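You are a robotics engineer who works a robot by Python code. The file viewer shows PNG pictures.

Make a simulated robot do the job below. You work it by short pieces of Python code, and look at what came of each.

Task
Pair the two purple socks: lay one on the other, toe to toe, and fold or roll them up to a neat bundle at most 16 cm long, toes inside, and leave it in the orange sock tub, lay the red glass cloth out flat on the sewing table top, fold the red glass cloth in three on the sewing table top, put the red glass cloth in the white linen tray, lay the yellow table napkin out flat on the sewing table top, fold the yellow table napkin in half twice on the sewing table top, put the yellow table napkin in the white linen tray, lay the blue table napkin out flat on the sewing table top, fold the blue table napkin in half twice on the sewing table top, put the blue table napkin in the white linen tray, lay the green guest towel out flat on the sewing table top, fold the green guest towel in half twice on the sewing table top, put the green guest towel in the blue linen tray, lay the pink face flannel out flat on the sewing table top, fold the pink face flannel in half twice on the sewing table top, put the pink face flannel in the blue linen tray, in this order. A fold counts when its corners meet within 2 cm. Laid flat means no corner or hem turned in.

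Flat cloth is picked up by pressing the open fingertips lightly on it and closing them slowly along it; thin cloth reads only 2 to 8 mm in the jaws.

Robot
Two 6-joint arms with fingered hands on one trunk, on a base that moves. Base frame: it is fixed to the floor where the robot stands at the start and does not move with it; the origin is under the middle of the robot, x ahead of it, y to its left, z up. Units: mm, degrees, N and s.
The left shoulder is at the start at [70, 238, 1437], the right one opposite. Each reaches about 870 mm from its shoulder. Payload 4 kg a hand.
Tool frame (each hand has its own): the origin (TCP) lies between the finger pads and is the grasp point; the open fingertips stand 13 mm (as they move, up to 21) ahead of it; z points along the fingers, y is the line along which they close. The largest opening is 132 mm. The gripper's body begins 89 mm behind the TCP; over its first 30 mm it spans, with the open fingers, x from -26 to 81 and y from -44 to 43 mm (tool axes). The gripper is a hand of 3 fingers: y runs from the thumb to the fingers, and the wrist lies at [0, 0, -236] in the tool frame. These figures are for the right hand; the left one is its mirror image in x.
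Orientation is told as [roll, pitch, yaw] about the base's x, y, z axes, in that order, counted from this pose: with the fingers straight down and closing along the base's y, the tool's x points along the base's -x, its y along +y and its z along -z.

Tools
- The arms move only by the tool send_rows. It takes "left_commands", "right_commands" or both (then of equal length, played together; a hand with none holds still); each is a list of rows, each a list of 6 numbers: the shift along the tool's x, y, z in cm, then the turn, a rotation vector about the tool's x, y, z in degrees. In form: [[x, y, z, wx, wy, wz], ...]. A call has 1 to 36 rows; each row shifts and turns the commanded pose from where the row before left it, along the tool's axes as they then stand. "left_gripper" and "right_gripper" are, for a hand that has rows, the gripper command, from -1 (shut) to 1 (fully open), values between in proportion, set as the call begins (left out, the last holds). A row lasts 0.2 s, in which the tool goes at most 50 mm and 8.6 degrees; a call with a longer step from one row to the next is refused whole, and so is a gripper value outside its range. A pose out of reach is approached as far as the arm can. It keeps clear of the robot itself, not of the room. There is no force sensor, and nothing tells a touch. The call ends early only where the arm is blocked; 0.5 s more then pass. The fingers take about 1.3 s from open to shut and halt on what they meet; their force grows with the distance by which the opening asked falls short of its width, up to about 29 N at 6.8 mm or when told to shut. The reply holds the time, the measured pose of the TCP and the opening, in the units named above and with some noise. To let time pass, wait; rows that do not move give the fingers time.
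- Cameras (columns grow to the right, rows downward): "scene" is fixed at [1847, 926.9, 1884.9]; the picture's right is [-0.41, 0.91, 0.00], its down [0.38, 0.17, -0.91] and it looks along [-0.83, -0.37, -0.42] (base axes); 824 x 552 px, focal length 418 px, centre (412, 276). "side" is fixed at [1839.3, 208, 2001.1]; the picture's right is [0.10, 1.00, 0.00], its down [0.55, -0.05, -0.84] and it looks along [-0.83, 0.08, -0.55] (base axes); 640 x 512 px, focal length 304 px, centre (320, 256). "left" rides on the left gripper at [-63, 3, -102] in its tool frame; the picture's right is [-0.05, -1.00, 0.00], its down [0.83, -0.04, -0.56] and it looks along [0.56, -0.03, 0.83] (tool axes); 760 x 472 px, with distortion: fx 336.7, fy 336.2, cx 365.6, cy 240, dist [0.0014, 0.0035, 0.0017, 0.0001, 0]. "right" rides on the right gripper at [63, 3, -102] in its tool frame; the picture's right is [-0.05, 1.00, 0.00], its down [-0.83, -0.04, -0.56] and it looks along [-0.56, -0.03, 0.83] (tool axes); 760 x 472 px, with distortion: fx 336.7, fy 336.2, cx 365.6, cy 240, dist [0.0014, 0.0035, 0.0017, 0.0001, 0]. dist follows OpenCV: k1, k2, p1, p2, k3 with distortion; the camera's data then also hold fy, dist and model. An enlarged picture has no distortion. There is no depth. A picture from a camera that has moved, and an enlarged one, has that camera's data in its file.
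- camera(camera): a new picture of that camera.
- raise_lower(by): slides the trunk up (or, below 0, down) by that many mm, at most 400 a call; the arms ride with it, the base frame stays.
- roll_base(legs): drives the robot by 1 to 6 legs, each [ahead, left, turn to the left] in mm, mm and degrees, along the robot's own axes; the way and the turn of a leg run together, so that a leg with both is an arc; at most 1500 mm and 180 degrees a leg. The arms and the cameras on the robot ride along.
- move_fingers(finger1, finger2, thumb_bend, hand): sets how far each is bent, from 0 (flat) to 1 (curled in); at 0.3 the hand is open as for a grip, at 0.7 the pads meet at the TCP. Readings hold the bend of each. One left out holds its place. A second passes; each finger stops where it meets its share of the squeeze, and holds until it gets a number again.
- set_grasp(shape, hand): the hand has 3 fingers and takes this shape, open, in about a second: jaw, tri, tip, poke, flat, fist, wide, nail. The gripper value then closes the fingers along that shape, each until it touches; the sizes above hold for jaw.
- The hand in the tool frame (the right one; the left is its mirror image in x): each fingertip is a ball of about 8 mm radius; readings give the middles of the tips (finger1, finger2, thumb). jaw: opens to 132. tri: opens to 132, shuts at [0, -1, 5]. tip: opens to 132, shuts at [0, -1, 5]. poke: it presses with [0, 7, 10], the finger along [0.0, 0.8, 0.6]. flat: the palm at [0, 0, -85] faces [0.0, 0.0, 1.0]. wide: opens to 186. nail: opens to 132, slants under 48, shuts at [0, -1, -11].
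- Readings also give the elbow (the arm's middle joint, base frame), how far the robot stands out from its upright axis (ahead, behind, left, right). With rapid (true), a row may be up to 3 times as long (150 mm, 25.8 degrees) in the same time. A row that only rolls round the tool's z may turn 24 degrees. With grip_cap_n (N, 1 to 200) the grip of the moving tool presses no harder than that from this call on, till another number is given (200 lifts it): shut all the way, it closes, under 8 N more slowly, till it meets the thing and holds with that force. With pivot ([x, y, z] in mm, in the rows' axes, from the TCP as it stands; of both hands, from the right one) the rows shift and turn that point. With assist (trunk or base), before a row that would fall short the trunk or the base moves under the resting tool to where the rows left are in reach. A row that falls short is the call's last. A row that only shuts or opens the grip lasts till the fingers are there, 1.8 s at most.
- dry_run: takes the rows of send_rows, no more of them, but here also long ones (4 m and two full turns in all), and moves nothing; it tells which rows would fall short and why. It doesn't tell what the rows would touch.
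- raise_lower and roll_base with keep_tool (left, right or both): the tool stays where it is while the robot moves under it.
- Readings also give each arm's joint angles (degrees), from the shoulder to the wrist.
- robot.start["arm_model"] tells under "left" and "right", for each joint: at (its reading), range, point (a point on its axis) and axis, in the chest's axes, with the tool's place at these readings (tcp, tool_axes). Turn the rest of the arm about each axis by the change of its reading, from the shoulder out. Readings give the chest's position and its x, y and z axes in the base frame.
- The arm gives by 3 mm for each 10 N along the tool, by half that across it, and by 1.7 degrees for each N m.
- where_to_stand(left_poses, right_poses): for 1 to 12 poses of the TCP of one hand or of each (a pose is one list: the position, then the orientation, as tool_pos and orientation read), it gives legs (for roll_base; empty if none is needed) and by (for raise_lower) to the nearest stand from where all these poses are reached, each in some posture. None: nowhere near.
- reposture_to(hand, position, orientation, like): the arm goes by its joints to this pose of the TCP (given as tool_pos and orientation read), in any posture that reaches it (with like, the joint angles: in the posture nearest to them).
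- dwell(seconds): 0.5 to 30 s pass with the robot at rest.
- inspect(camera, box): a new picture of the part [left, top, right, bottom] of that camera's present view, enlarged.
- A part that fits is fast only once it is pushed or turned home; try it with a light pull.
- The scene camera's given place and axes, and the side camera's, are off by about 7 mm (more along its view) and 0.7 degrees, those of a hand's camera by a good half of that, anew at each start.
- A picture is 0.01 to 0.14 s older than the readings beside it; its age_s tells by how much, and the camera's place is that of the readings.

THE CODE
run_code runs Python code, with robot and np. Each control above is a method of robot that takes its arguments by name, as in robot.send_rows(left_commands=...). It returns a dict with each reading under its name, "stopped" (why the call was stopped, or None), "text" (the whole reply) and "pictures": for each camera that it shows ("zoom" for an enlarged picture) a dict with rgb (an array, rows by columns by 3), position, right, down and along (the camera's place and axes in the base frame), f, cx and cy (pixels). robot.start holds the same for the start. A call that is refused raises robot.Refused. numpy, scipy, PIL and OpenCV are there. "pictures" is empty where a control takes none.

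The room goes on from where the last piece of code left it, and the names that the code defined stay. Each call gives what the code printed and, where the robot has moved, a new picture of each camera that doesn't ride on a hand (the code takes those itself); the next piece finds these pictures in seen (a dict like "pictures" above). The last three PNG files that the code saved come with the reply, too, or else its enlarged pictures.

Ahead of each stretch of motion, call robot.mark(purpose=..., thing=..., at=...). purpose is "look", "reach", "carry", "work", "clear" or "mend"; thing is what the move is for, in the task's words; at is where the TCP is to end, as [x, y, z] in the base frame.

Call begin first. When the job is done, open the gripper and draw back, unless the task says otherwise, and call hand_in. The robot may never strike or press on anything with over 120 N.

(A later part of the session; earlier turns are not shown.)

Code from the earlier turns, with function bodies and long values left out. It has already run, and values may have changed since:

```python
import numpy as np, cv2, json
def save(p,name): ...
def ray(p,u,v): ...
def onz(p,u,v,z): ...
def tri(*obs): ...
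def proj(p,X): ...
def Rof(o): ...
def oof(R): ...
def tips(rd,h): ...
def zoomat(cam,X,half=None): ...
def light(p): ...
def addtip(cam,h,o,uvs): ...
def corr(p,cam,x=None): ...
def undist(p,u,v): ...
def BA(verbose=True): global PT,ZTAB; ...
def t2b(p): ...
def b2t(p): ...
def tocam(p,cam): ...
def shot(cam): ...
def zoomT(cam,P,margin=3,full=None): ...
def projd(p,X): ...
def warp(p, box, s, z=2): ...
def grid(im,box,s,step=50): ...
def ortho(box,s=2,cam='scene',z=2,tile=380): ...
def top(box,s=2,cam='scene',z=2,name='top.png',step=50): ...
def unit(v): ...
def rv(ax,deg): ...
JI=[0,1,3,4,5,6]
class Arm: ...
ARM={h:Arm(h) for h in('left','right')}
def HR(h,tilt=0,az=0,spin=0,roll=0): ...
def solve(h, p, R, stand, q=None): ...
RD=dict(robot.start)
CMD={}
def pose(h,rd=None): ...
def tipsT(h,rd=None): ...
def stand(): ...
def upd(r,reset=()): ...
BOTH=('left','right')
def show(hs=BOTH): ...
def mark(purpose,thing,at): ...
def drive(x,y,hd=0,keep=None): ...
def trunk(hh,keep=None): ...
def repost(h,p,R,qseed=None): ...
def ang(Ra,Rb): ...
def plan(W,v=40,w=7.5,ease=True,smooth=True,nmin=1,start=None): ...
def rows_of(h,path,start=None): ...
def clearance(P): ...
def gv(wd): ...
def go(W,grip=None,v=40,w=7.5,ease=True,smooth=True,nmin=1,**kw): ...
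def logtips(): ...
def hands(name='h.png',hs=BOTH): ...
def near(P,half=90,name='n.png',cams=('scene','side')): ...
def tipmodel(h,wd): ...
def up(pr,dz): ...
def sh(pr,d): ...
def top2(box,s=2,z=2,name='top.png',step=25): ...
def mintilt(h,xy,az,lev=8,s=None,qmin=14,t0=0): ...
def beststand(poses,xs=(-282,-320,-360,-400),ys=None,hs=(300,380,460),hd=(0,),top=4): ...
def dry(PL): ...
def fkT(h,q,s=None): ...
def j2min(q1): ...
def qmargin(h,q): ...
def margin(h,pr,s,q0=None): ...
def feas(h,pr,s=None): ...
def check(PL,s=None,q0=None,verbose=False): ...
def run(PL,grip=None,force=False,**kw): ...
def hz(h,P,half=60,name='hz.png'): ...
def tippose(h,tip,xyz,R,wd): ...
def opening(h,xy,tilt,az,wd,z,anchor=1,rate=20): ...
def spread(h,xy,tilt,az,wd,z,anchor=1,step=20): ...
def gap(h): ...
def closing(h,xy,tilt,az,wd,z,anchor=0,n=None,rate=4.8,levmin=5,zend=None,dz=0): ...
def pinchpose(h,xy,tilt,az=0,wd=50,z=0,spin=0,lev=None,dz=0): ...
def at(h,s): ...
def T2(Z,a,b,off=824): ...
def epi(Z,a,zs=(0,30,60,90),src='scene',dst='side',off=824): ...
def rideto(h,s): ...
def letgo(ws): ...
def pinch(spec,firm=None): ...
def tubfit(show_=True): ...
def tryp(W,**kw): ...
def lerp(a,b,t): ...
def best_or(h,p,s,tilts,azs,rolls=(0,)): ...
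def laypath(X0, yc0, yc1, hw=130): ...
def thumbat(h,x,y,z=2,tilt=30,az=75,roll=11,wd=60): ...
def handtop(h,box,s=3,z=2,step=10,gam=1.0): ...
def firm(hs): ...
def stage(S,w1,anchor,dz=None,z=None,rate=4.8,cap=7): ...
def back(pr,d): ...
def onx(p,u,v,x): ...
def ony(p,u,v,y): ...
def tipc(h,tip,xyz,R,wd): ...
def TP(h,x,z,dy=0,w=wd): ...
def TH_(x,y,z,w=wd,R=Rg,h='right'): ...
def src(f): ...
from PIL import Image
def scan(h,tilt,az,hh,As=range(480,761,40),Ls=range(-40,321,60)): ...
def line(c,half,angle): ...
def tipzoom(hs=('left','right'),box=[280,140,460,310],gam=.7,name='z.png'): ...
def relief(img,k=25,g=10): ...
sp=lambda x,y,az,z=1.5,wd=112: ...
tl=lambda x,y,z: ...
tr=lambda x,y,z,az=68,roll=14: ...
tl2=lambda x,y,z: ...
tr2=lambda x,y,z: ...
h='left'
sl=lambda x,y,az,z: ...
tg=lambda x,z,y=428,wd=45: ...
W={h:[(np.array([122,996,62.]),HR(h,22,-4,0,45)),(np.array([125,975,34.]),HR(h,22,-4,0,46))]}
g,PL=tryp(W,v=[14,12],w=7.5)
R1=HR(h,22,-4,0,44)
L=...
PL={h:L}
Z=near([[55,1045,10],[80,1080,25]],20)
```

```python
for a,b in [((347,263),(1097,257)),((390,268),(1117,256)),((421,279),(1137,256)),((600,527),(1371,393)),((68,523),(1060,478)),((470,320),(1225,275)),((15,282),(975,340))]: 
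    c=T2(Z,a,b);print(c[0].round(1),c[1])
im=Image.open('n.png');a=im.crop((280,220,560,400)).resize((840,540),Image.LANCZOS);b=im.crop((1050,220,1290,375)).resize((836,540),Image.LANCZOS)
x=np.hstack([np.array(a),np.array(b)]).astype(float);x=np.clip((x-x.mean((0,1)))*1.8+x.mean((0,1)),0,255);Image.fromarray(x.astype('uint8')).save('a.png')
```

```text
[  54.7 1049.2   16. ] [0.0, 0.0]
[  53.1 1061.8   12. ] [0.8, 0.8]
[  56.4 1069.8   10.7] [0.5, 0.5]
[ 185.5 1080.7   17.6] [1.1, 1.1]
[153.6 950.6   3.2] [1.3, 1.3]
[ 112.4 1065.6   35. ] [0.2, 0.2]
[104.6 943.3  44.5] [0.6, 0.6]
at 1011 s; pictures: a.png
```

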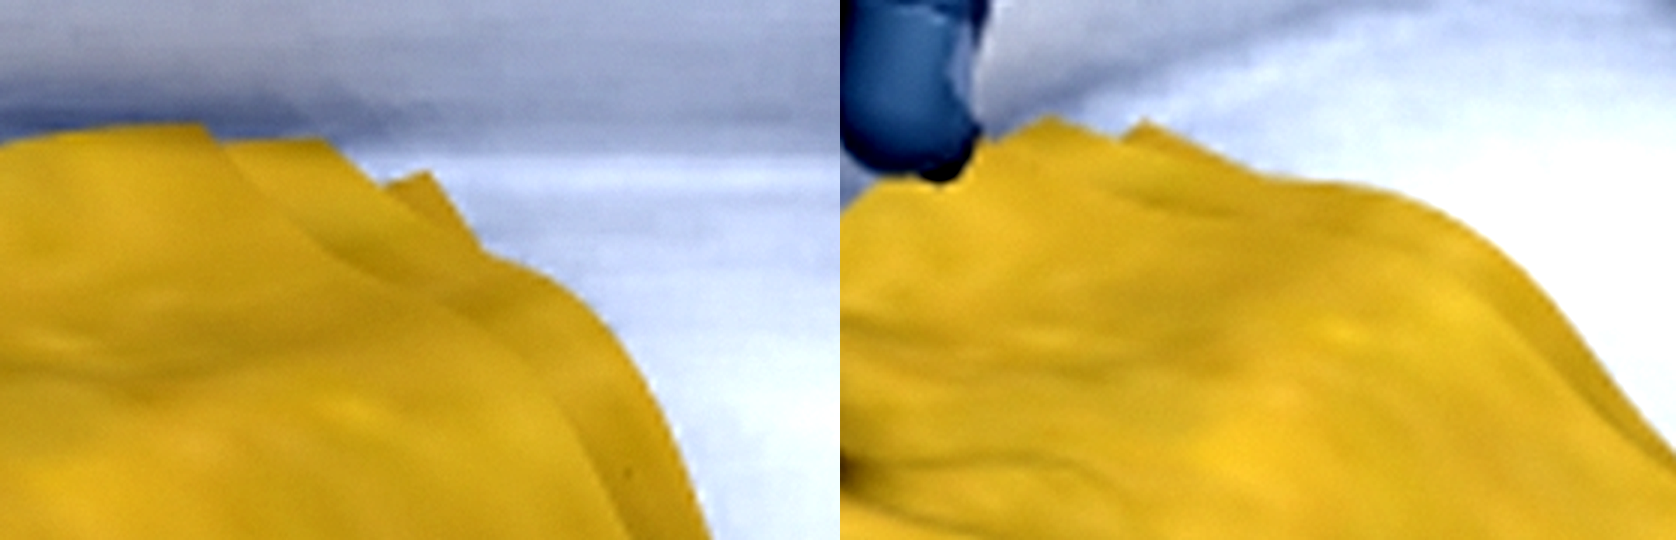

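```python
import time
W={h:[(np.array([88,1035,92.]),HR(h,20,0,0,-8))]}
g,PL=tryp(W,v=26,w=7.5);check(PL,verbose=True)
if g:
    mark('look','yellow table napkin',W[h][0][0]);run(PL,grip={h:120});show([h])
    r1=robot.inspect(camera='left',box=[100,60,660,420]);pl=tocam(r1['pictures']['zoom'],'left')
    Image.fromarray(np.clip(255*(pl['rgb']/255.)**.8,0,255).astype('uint8')).resize((1520,944),Image.LANCZOS).save('h.png')
```

```text
left rows 6 ikerr 0.0 clear 192 maxdq 12 min|q5| 97 margins [ 92.  19.  48. 119.  10.  77.] q [ 26.  37.  91.  45. -97.  95.]
left tcp [  87.3 1035.1   91.4] err [-0.7  0.1 -0.6] ang 0.3 w 119.6 tipz [73.2 65.2 88.7] q [ 27.  36.  92.  44. -98.  94.]
stand [-493.1  624.7   -0.1  403.1] t 1012.3
at 1012 s; pictures: scene, side, h.png
```

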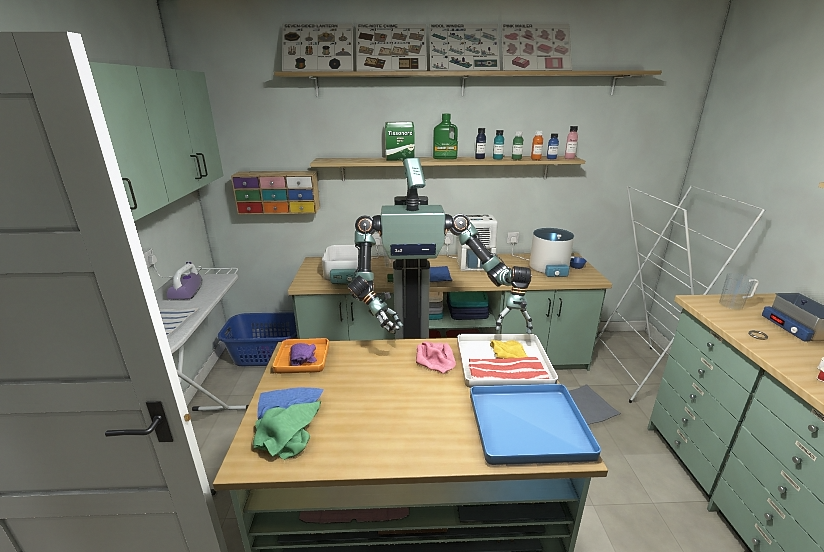

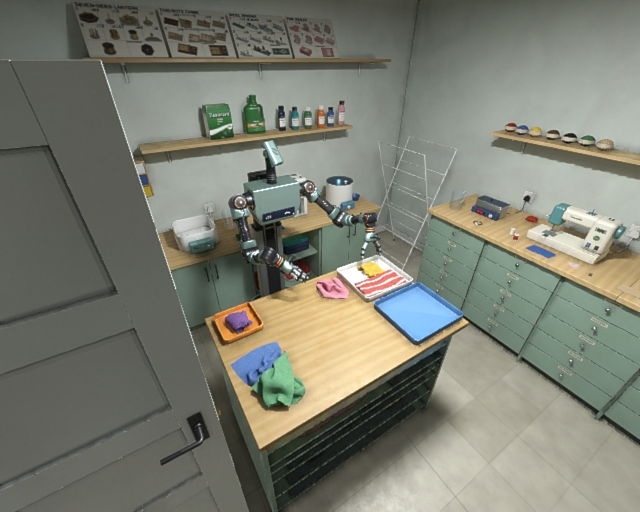

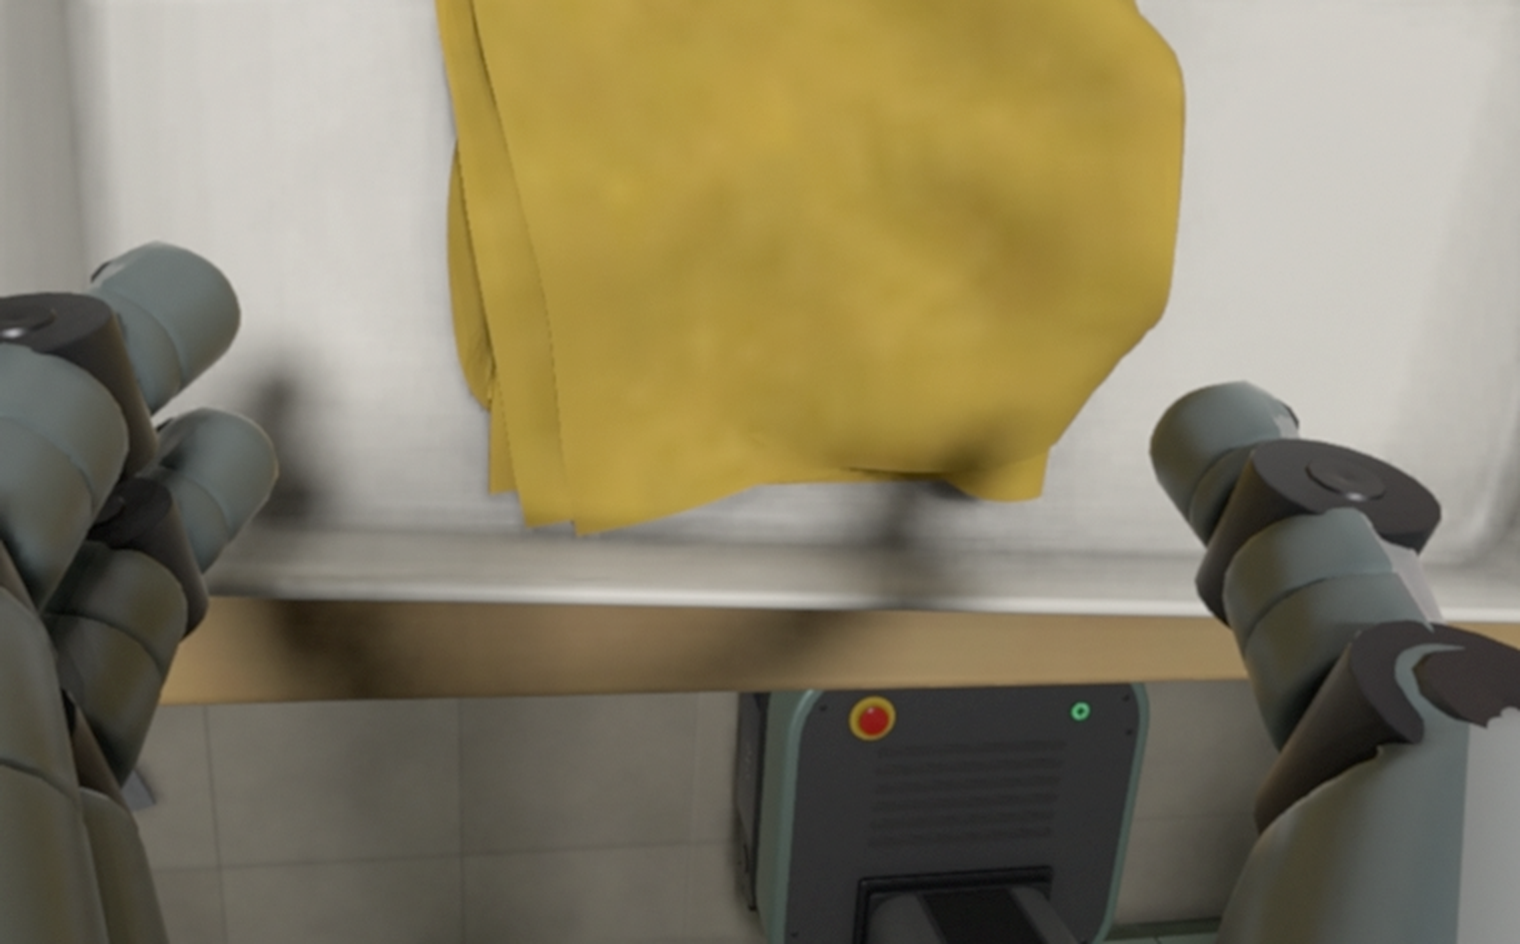

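```python
Rt=HR(h,22,-4,0,38)
W={h:[(np.array([105,975,100.]),HR(h,21,-2,0,14)),tipc(h,2,[112,918,42],Rt,44),tipc(h,2,[112,925,24],Rt,44)]}
g,PL=tryp(W,v=[28,22,12],w=7.5);check(PL,verbose=True)
for p,R in PL[h][-6:]: print((p+tipmodel(h,44)@R.T).round().tolist())
if g:
    mark('mend','yellow table napkin',[115,972,31]);run(PL,grip={h:44});show([h])
    Z=near([[70,930,0],[160,990,45]],25);hands('h.png',[h])
```

```text
left rows 9 ikerr 0.0 clear 145 maxdq 16 min|q5| 89 margins [ 89.   1.  46. 117.   8.  78.] q [ 23.  -9.  89. -45. -89.  80.]
[[118.0, 997.0, 107.0], [95.0, 998.0, 99.0], [109.0, 939.0, 85.0]]
[[119.0, 981.0, 101.0], [97.0, 984.0, 93.0], [110.0, 927.0, 71.0]]
[[120.0, 969.0, 90.0], [98.0, 972.0, 82.0], [112.0, 919.0, 54.0]]
[[120.0, 965.0, 80.0], [98.0, 969.0, 73.0], [112.0, 918.0, 39.0]]
[[120.0, 968.0, 69.0], [98.0, 972.0, 62.0], [112.0, 922.0, 28.0]]
[[120.0, 972.0, 64.0], [98.0, 976.0, 57.0], [112.0, 925.0, 24.0]]
left tcp [108.9 946.6  46.2] err [-0.  -0.4  0.1] ang 0.2 w 42.4 tipz [56.5 48.7 15.8] q [ 23.  -9.  90. -46. -89.  79.]
stand [-492.9  623.6   -0.1  403.5] t 1014.5
at 1014 s; pictures: scene, side, n.png, h.png
```

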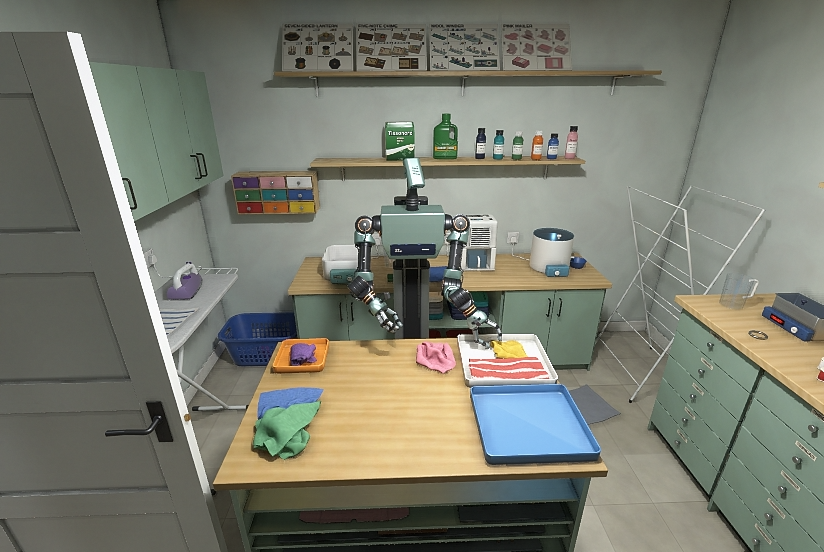

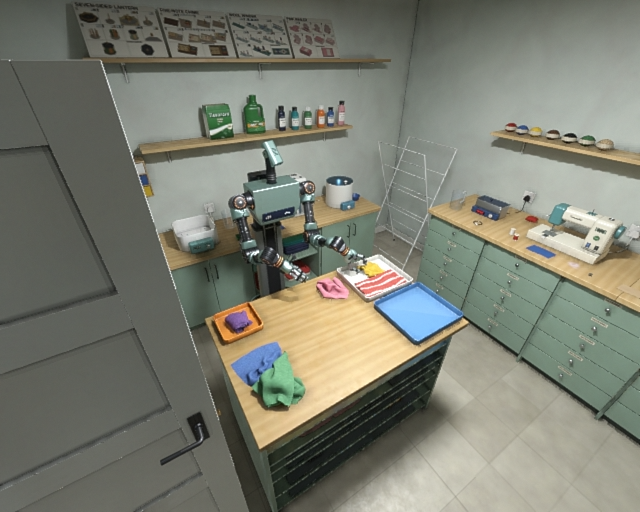

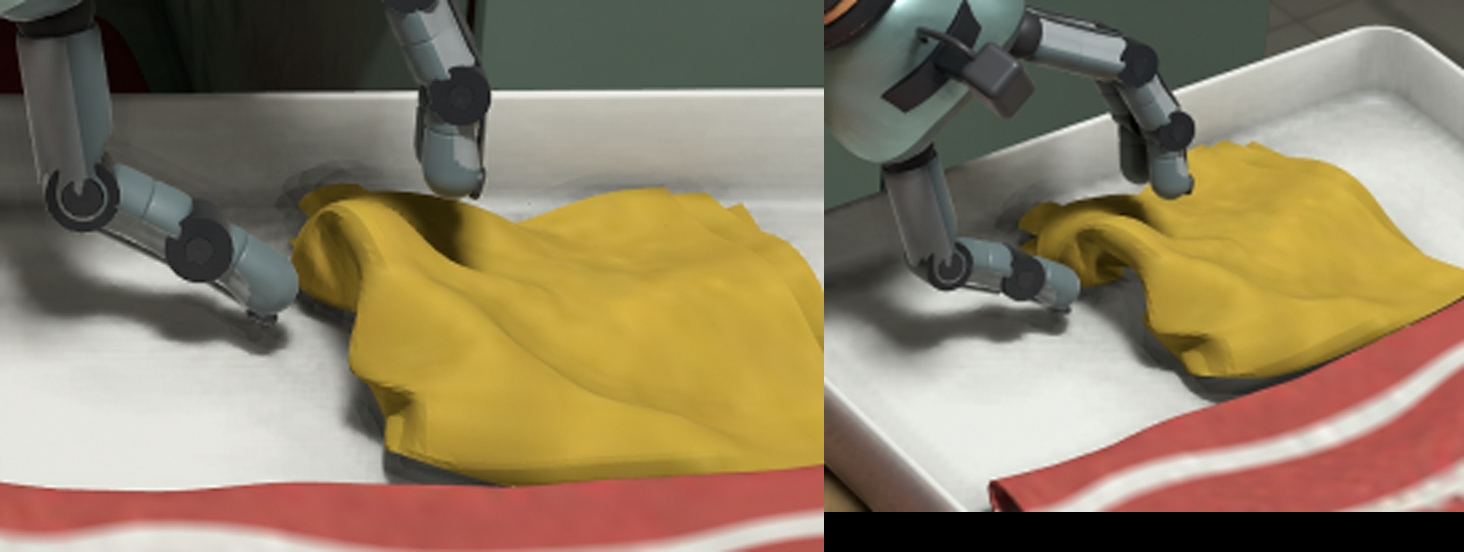

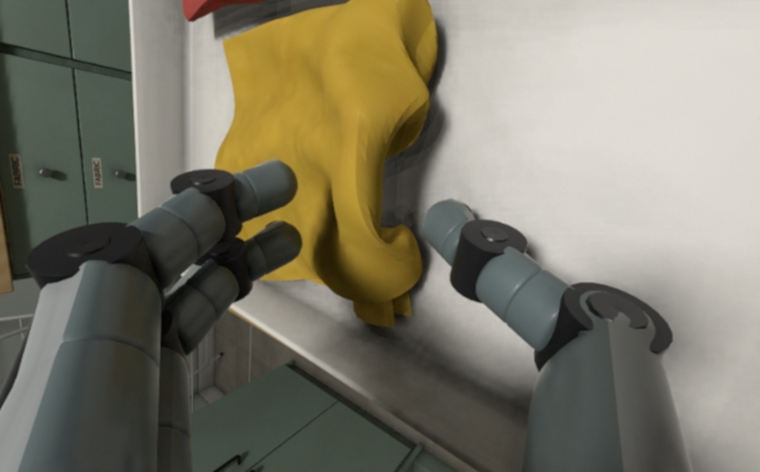

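```python
Rt=HR(h,22,-4,0,44);tt=lambda y,z,wd,x=116: tipc(h,2,[x,y,z],Rt,wd)
run({h:[tt(937,19,44,115),tt(952,17,44),tt(966,16,44)]})
run({h:[tt(y,z,wd) for y,z,wd in ((971,16,43),(973,16,38),(974,17,33),(974,17,28),(974,18,23),(974,18,18),(974,19,13),(974,19,8),(974,19,4),(974,19,1))]},grip={h:0},grip_cap_n=6)
show([h]);print(gap(h));Z=near([[70,930,0],[160,1050,45]],25);hands('h.png',[h])
```

```text
left tcp [114.5 977.2  30.1] err [ 0.4 -0.9  1.8] ang 0.2 w 0.2 tipz [24.3 18.6 10.9] q [ 23.  -6.  85. -48. -84.  81.]
stand [-492.9  623.7   -0.1  403.5] t 1018.0
[17.3 16.3]
at 1018 s; pictures: scene, side, n.png, h.png
```

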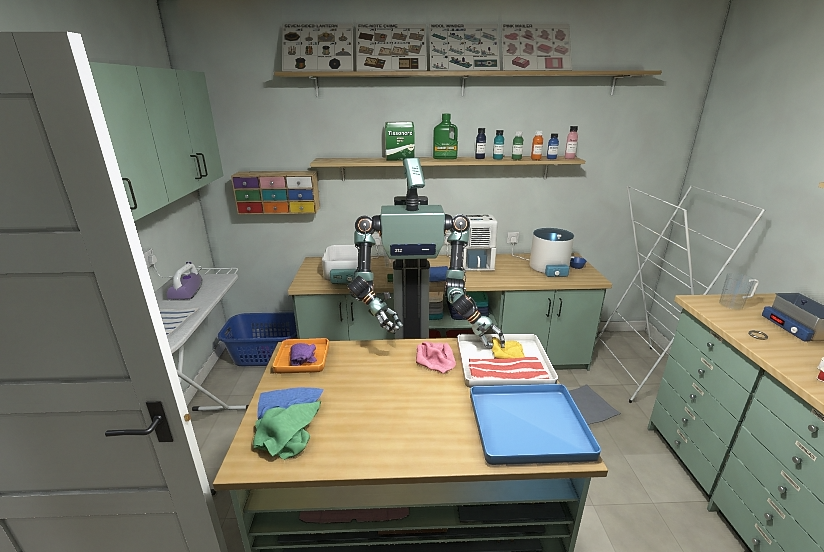

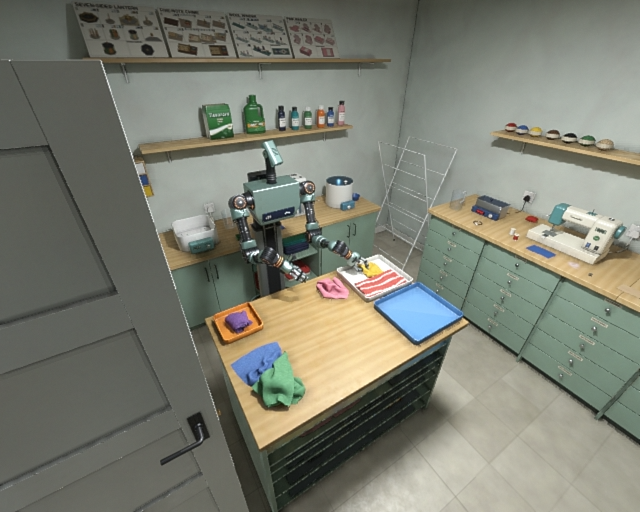

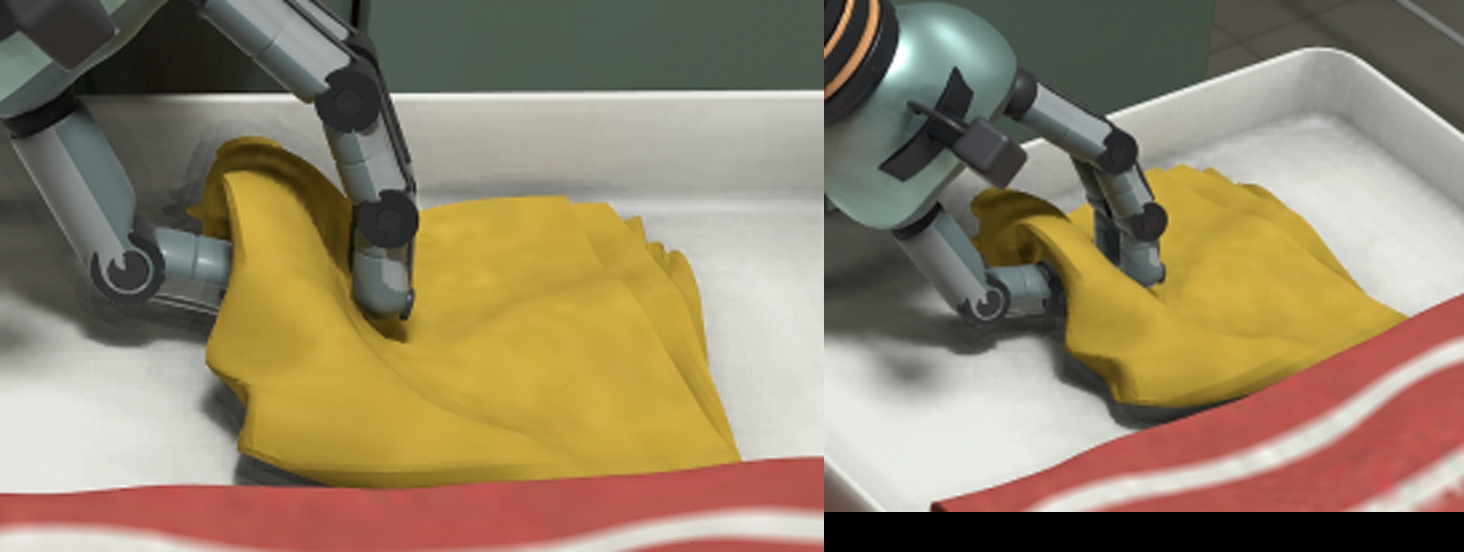

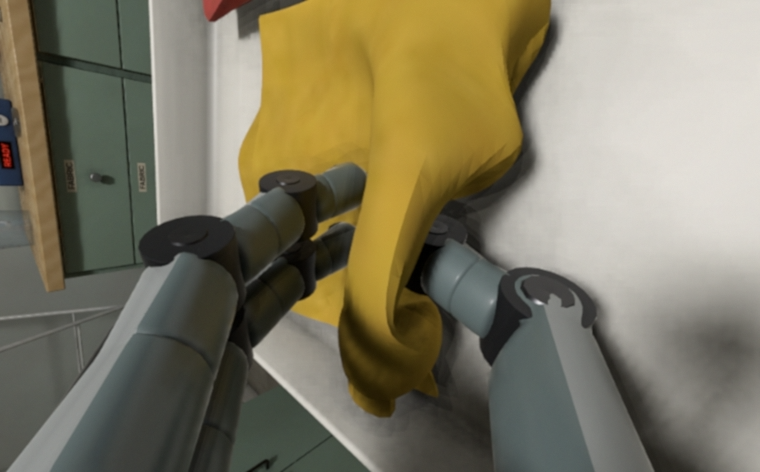

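```python
W={h:[(np.array([116,985,70.]),HR(h,22,-4,0,42)),(np.array([120,1000,135.]),HR(h,22,0,0,38)),(np.array([125,985,194.]),HR(h,22,8,0,34))]}
g,PL=tryp(W,v=[14,24,26],w=7.5);check(PL,verbose=True)
if g:
    mark('mend','yellow table napkin',[-10,430,20]);run(PL);show([h]);print(gap(h))
    Z=near([CMD[h][0],CMD[h][0]-[0,0,140]],50);hands('h.png',[h])
```

```text
left rows 10 ikerr 0.0 clear 127 maxdq 4 min|q5| 85 margins [ 89.   5.  42. 116.   9.  91.] q [  36.    3.  102.  -25. -106.   60.]
left tcp [124.  984.4 194.7] err [-1.  -0.6  0.7] ang 0.3 w 0.2 tipz [187.7 181.5 176.5] q [  36.    2.  102.  -26. -107.   59.]
stand [-492.6  623.9   -0.1  403.5] t 1020.5
[17.3 16.3]
at 1021 s; pictures: scene, side, n.png, h.png
```

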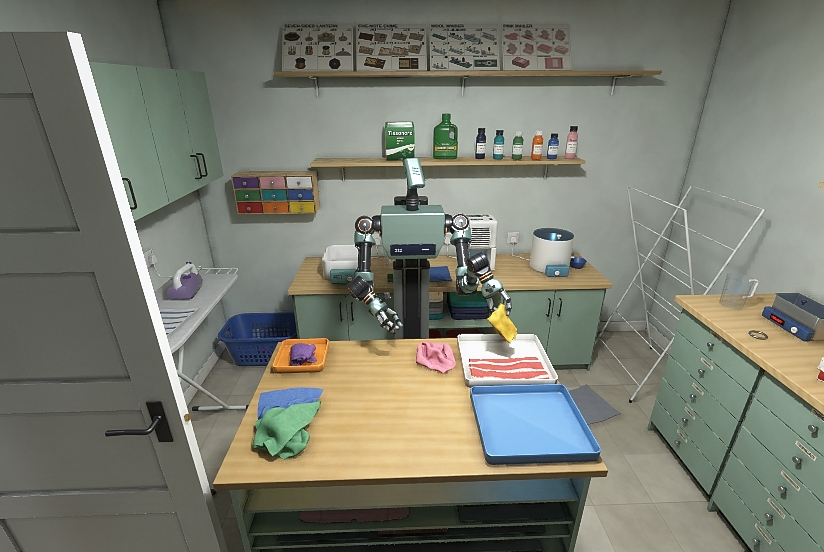

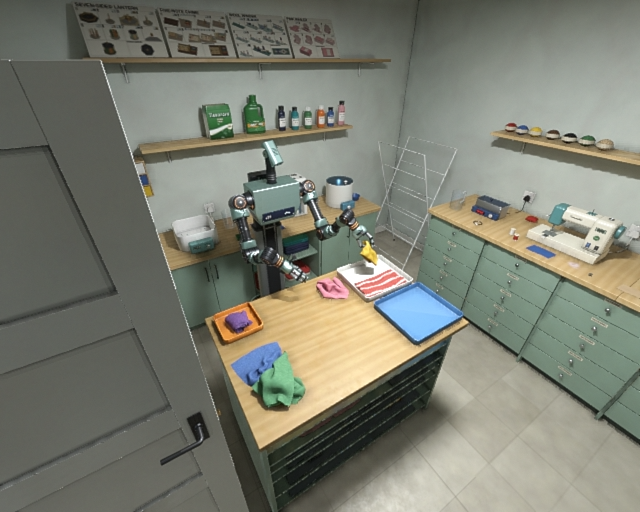

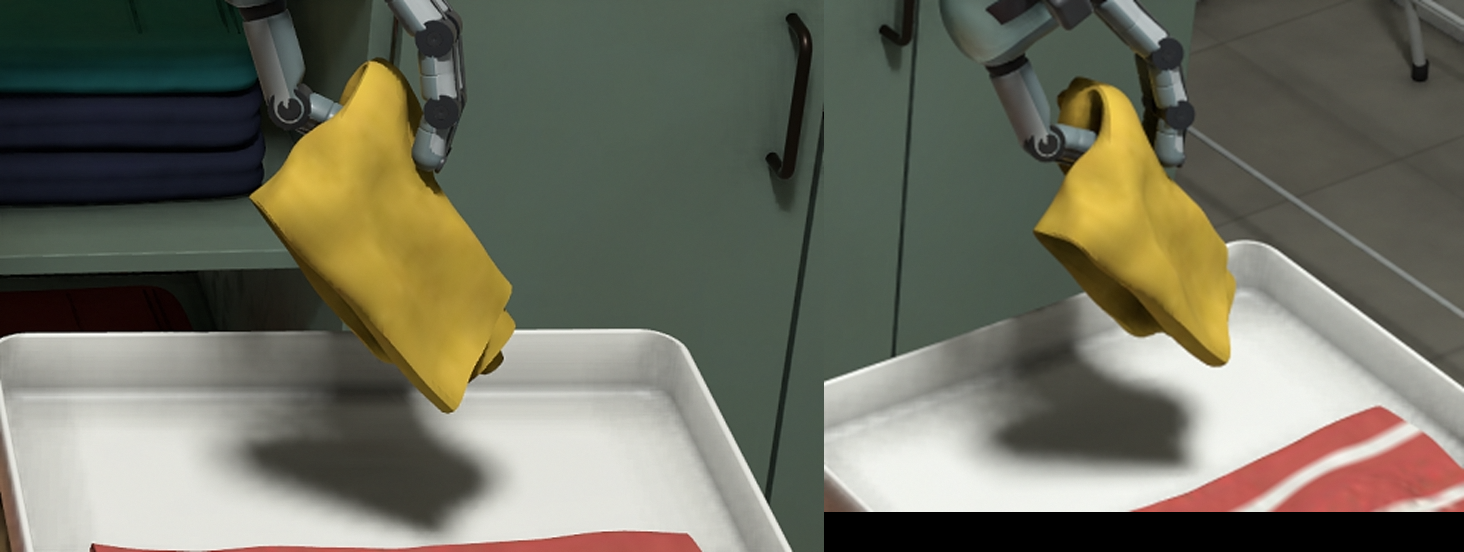

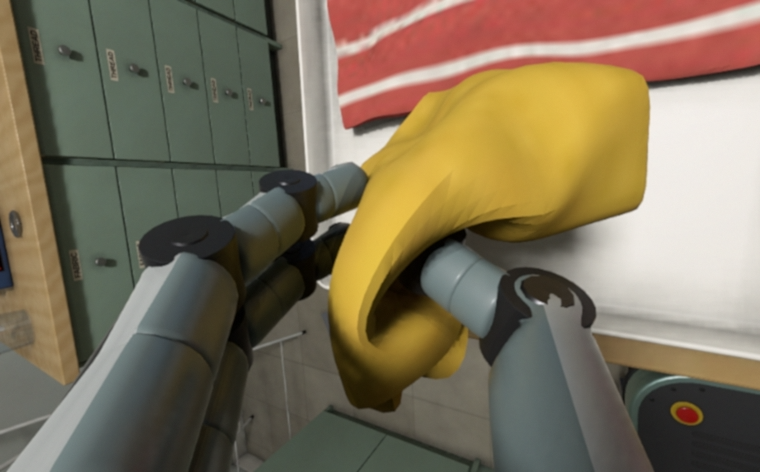

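```python
drive(-480,272)
W={h:[(np.array([140,530,188.]),HR(h,22,50,0,34)),(np.array([150,445,160.]),HR(h,24,92,0,36))]}
g,PL=tryp(W,v=[30,26],w=7.5);check(PL,verbose=True)
if g:
    run(PL);show([h]);print(gap(h))
    Z=near([CMD[h][0],CMD[h][0]-[0,0,130]],55)
```

```text
left rows 13 ikerr 0.0 clear 196 maxdq 6 min|q5| 96 margins [ 94.  13.  31. 132.  10. 115.] q [ 30.   6. 103.  32. -96.   2.]
left tcp [150.4 444.8 160.4] err [ 0.4 -0.2  0.4] ang 0.3 w 0.2 tipz [153.7 147.2 142.1] q [ 30.   6. 103.  32. -96.   3.]
stand [-475.7  276.6    0.4  403.4] t 1027.1
[15.9 16.3]
at 1027 s; pictures: scene, side, n.png
```

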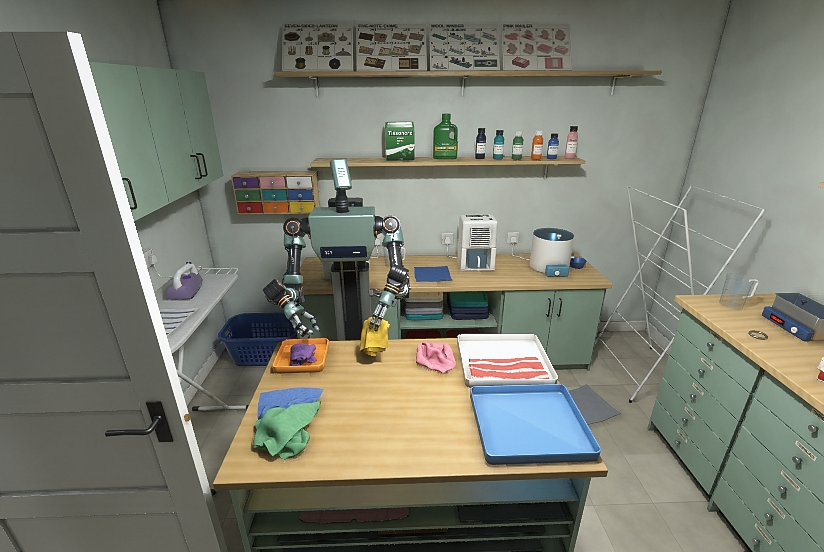

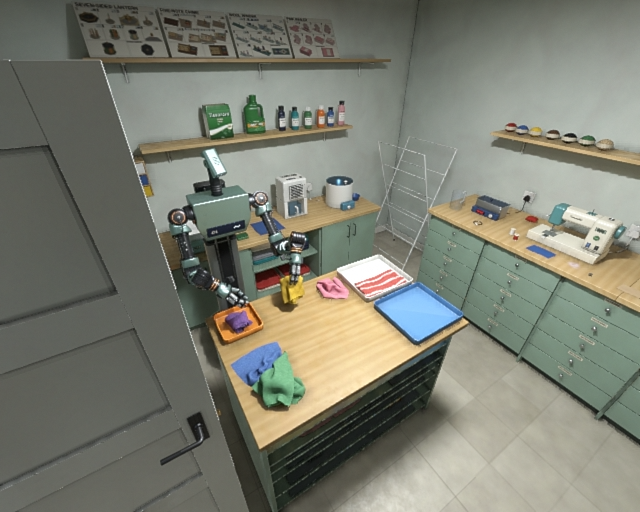

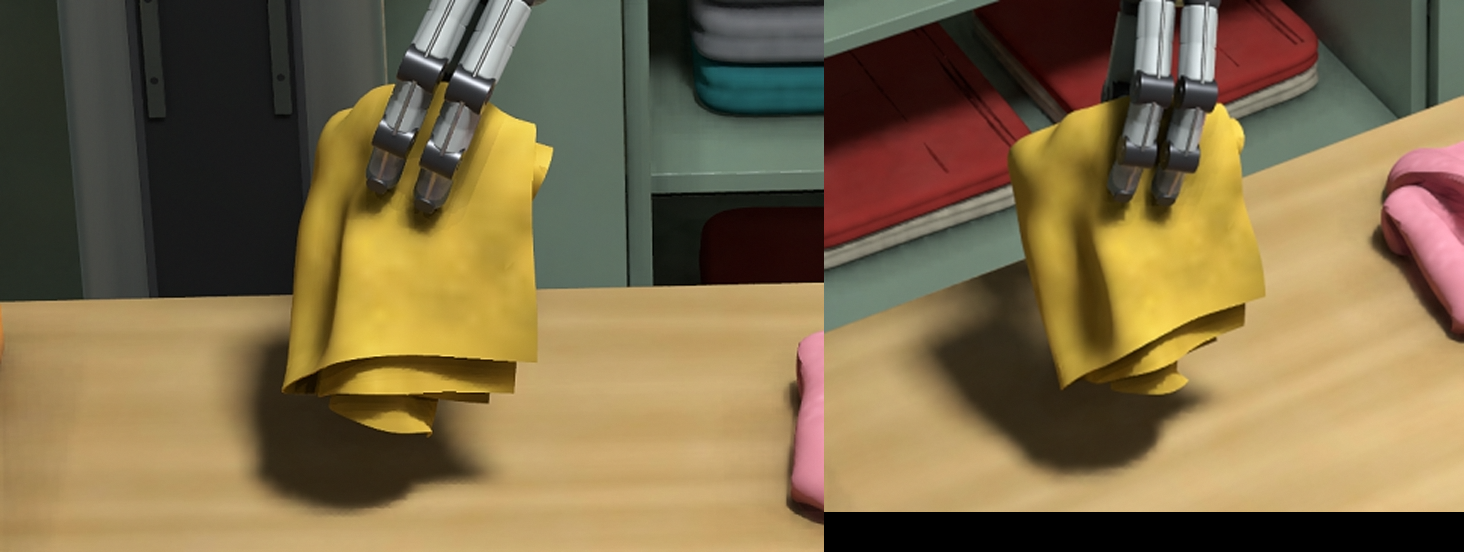

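```python
for n,a,b in [('L4',(537,361),(1265,296)),('L3',(515,392),(1245,325)),('L2',(490,403),(1217,340)),('L1',(432,436),(1187,379)),('L1b',(330,405),(1110,385)),('F',(283,391),(1061,388))]: 
    c=T2(Z,a,b);print(n,c[0].round(1),c[1])
Z=near([[170,430,30],[200,490,90]],20)
```

```text
L4 [179.7 497.5  76.4] [0.7, 0.7]
L3 [175.7 487.1  57.6] [0.4, 0.4]
L2 [165.8 475.1  45.2] [0.4, 0.4]
L1 [179.2 449.4  38.6] [0.6, 0.6]
L1b [180.7 404.2  57.4] [0.3, 0.3]
F [168.6 382.   56.9] [0.0, 0.0]
at 1028 s; pictures: n.png
```

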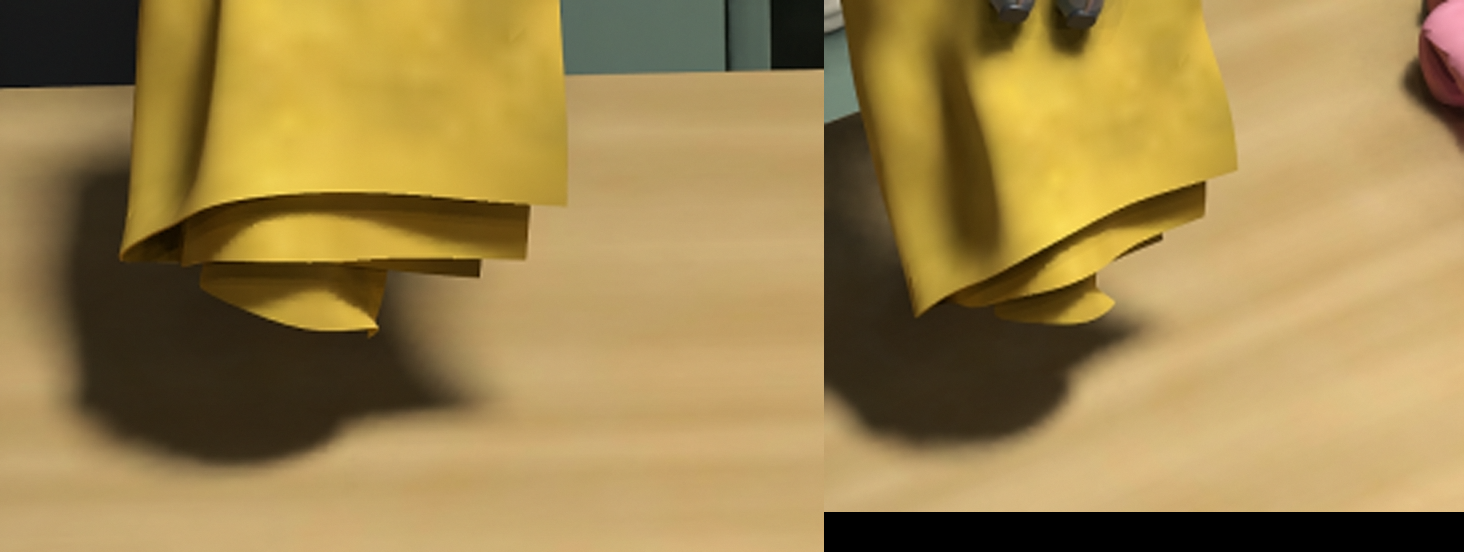

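```python
W={h:[(np.array([160,492,140.]),HR(h,24,92,0,36)),(np.array([156,500,120.]),HR(h,24,92,0,36)),(np.array([112,476,98.]),HR(h,24,92,0,40)),(np.array([55,452,58.]),HR(h,24,92,0,47)),(np.array([10,438,28.]),HR(h,24,92,0,56)),(np.array([-13,434,14.]),HR(h,24,92,0,60))]}
g,PL=tryp(W,v=[22,10,16,18,16,10],w=7.5);check(PL,verbose=True)
q=np.array(RD['left_joint angles'])[JI];qq=[]
for p,R in PL[h]: q,e,P=solve(h,p,R,stand(),q);qq.append(q[2])
print(max(qq))
if g and max(qq)<127:
    run(PL);show([h]);print(gap(h))
    Z=near([[-40,370,0],[120,510,30]],25);top2((-100,170,310,560),3,4,'a.png',step=20)
```

```text
left rows 20 ikerr 0.0 clear 166 maxdq 5 min|q5| 44 margins [ 42.  17.  21. 123.  20. 147.] q [-24.   7. 123.  40. -44. -25.]
123.33416171397445
left tcp [-14.1 435.6  16.4] err [-1.1  1.6  2.4] ang 0.3 w 0.2 tipz [12.3  9.  -3.5] q [-24.   8. 124.  40. -44. -23.]
stand [-479.1  276.     0.4  403.1] t 1032.2
[16.4 18. ]
at 1032 s; pictures: scene, side, n.png, a.png
```

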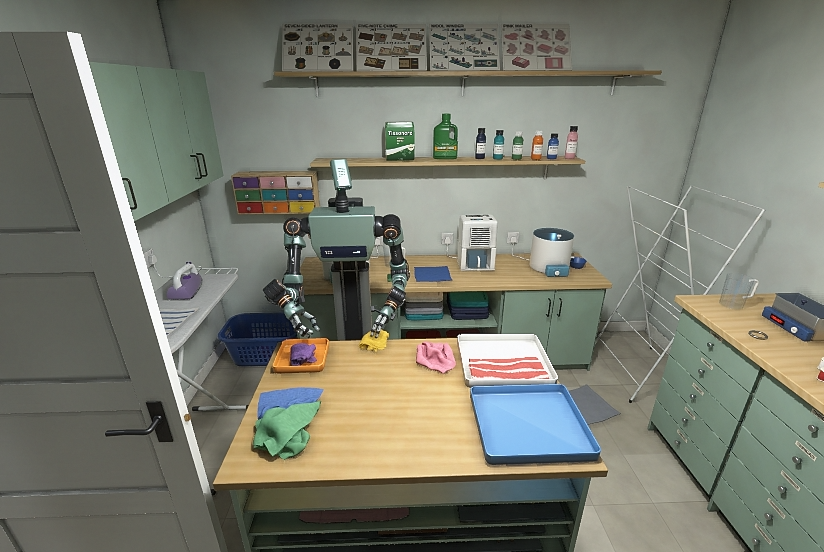

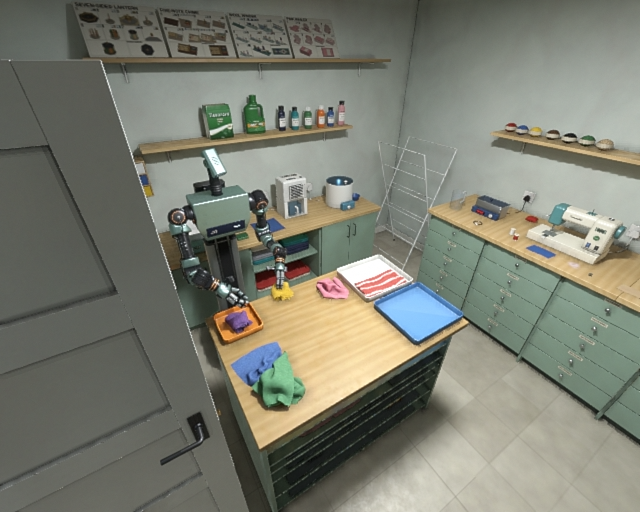

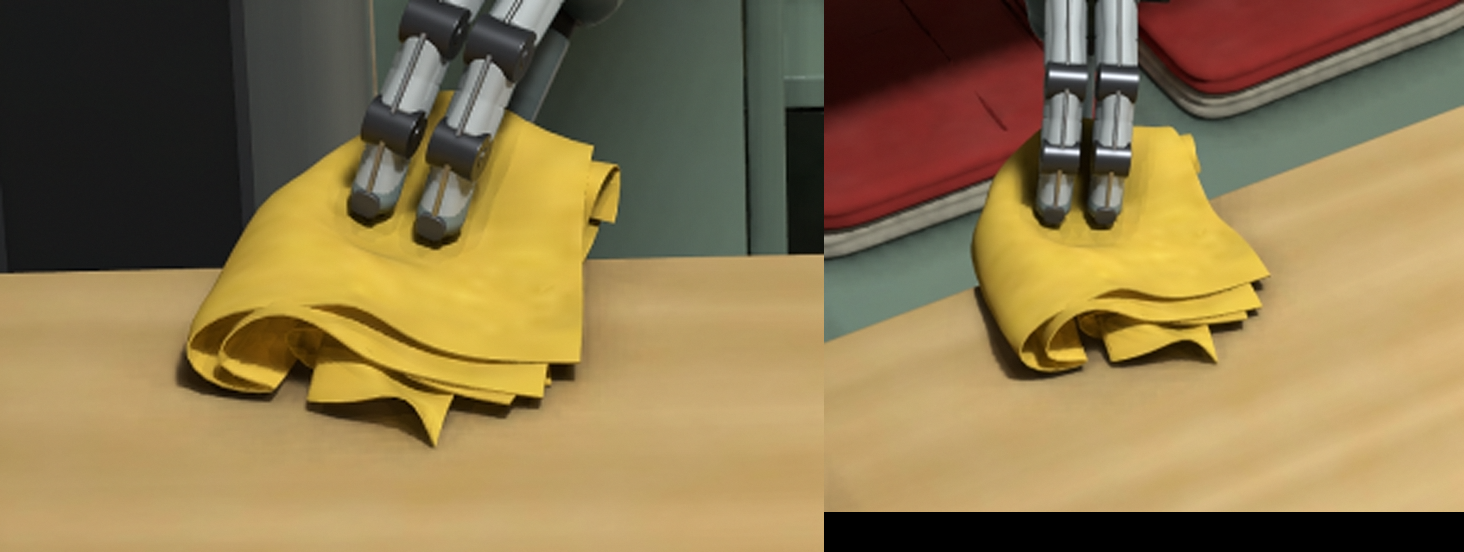

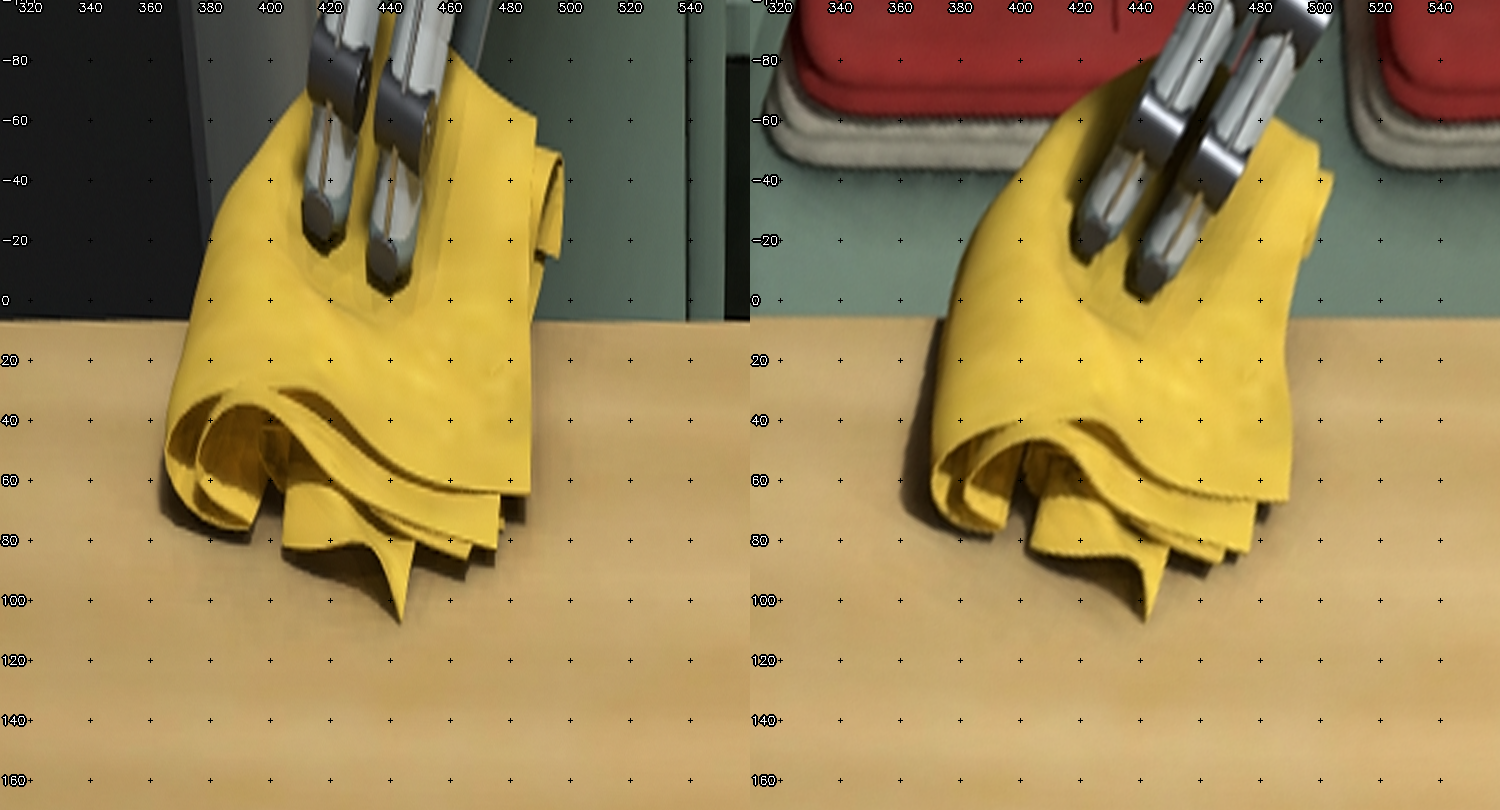

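```python
print(ARM['left'].rng)
q0=np.array(RD['left_joint angles'])[JI]
for by in (276,200,130,60):
  for az,tilt in ((-45,22),(-65,15),(-80,10),(-88,5)):
    d=np.array([np.sin(np.radians(az)),np.cos(np.radians(az)),0]);e=np.array([-8,450,0.]) if az<-60 else np.array([70,490,0.])
    out=[]
    for s_,z,r in ((-150,160,-10),(-135,115,-20),(-70,70,-40),(0,22 if az<-60 else 32,-55 if az<-60 else -45)):
        p=e+d*s_+[0,0,z];R=HR(h,tilt,az,0,r)
        q,er,P=solve(h,p,R,(-480,by,0,402.5),np.array([30,10,95,0,-95,130.]))
        out.append((round(float(margin(h,(p,R),(-480,by,0,402.5),q))),round(q[5])))
    print(by,az,out)
```

```text
[[ -66.  170.]
 [ -23.  147.]
 [   2.  144.]
 [-164.  164.]
 [-115.  115.]
 [-172.  172.]]
276 -45 [(-20, 138), (-17, 138), (1, 142), (16, 148)]
276 -65 [(-45, 153), (-71, 151), (-69, 145), (-12, 148)]
276 -80 [(-12, 169), (-15, 167), (-68, 158), (-50, 152)]
276 -88 [(-30, 172), (-15, 172), (-47, 166), (-62, 156)]
200 -45 [(7, 134), (8, 137), (20, 148), (16, 156)]
200 -65 [(-11, 150), (-3, 152), (12, 159), (-3, 172)]
200 -80 [(-24, 166), (5, 167), (2, 170), (-20, 172)]
200 -88 [(-33, 172), (-15, 172), (-21, 172), (-33, 172)]
130 -45 [(7, 133), (16, 138), (20, 152), (15, 157)]
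130 -65 [(-22, 150), (6, 155), (-1, 172), (-86, 172)]
130 -80 [(-26, 165), (3, 169), (-37, 172), (-103, 172)]
130 -88 [(-27, 172), (-21, 172), (-62, 172), (-114, 172)]
60 -45 [(7, 132), (18, 139), (21, 151), (22, 150)]
60 -65 [(-19, 150), (8, 158), (-34, 172), (-216, 172)]
60 -80 [(-14, 164), (1, 171), (-70, 172), (-202, 172)]
60 -88 [(-10, 172), (-21, 172), (-92, 172), (-208, 172)]
at 1032 s; pictures: none, as the robot has not moved
```

```python
W={h:[(np.array([12,436,34.]),HR(h,24,92,0,55)),(np.array([62,440,80.]),HR(h,24,92,0,43)),(np.array([120,455,140.]),HR(h,24,80,0,30)),(np.array([165,478,160.]),HR(h,22,45,0,14))]}
g,PL=tryp(W,v=[14,24,28,28],w=7.5);check(PL,verbose=True)
if g:
    mark('mend','yellow table napkin',[95,490,32]);run(PL);drive(-480,200)
    W={h:[(np.array([190,398,158.]),HR(h,22,-5,0,2)),(np.array([203,385,150.]),HR(h,22,-45,0,-12))]}
    g,PL=tryp(W,v=26,w=8);check(PL,verbose=True)
    if g: run(PL)
    show([h]);print(gap(h));Z=near([CMD[h][0],CMD[h][0]-[0,0,130]],55)
```

```text
left rows 15 ikerr 0.0 clear 171 maxdq 9 min|q5| 47 margins [ 45.  13.  21. 125.   7. 127.] q [  40.   -2.   93.    4. -108.   45.]
left rows 13 ikerr 0.0 clear 197 maxdq 8 min|q5| 102 margins [106.   5.  51. 145.   7.  36.] q [  45.  -12.   80.  -19. -102.  136.]
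left tcp [203.4 385.5 152. ] err [0.4 0.5 2. ] ang 0.3 w 0.2 tipz [141.2 133.3 140.9] q [  45.  -13.   81.  -20. -102.  136.]
stand [-474.5  201.8    0.1  403.3] t 1040.9
[15.7 18.3]
at 1041 s; pictures: scene, side, n.png
```

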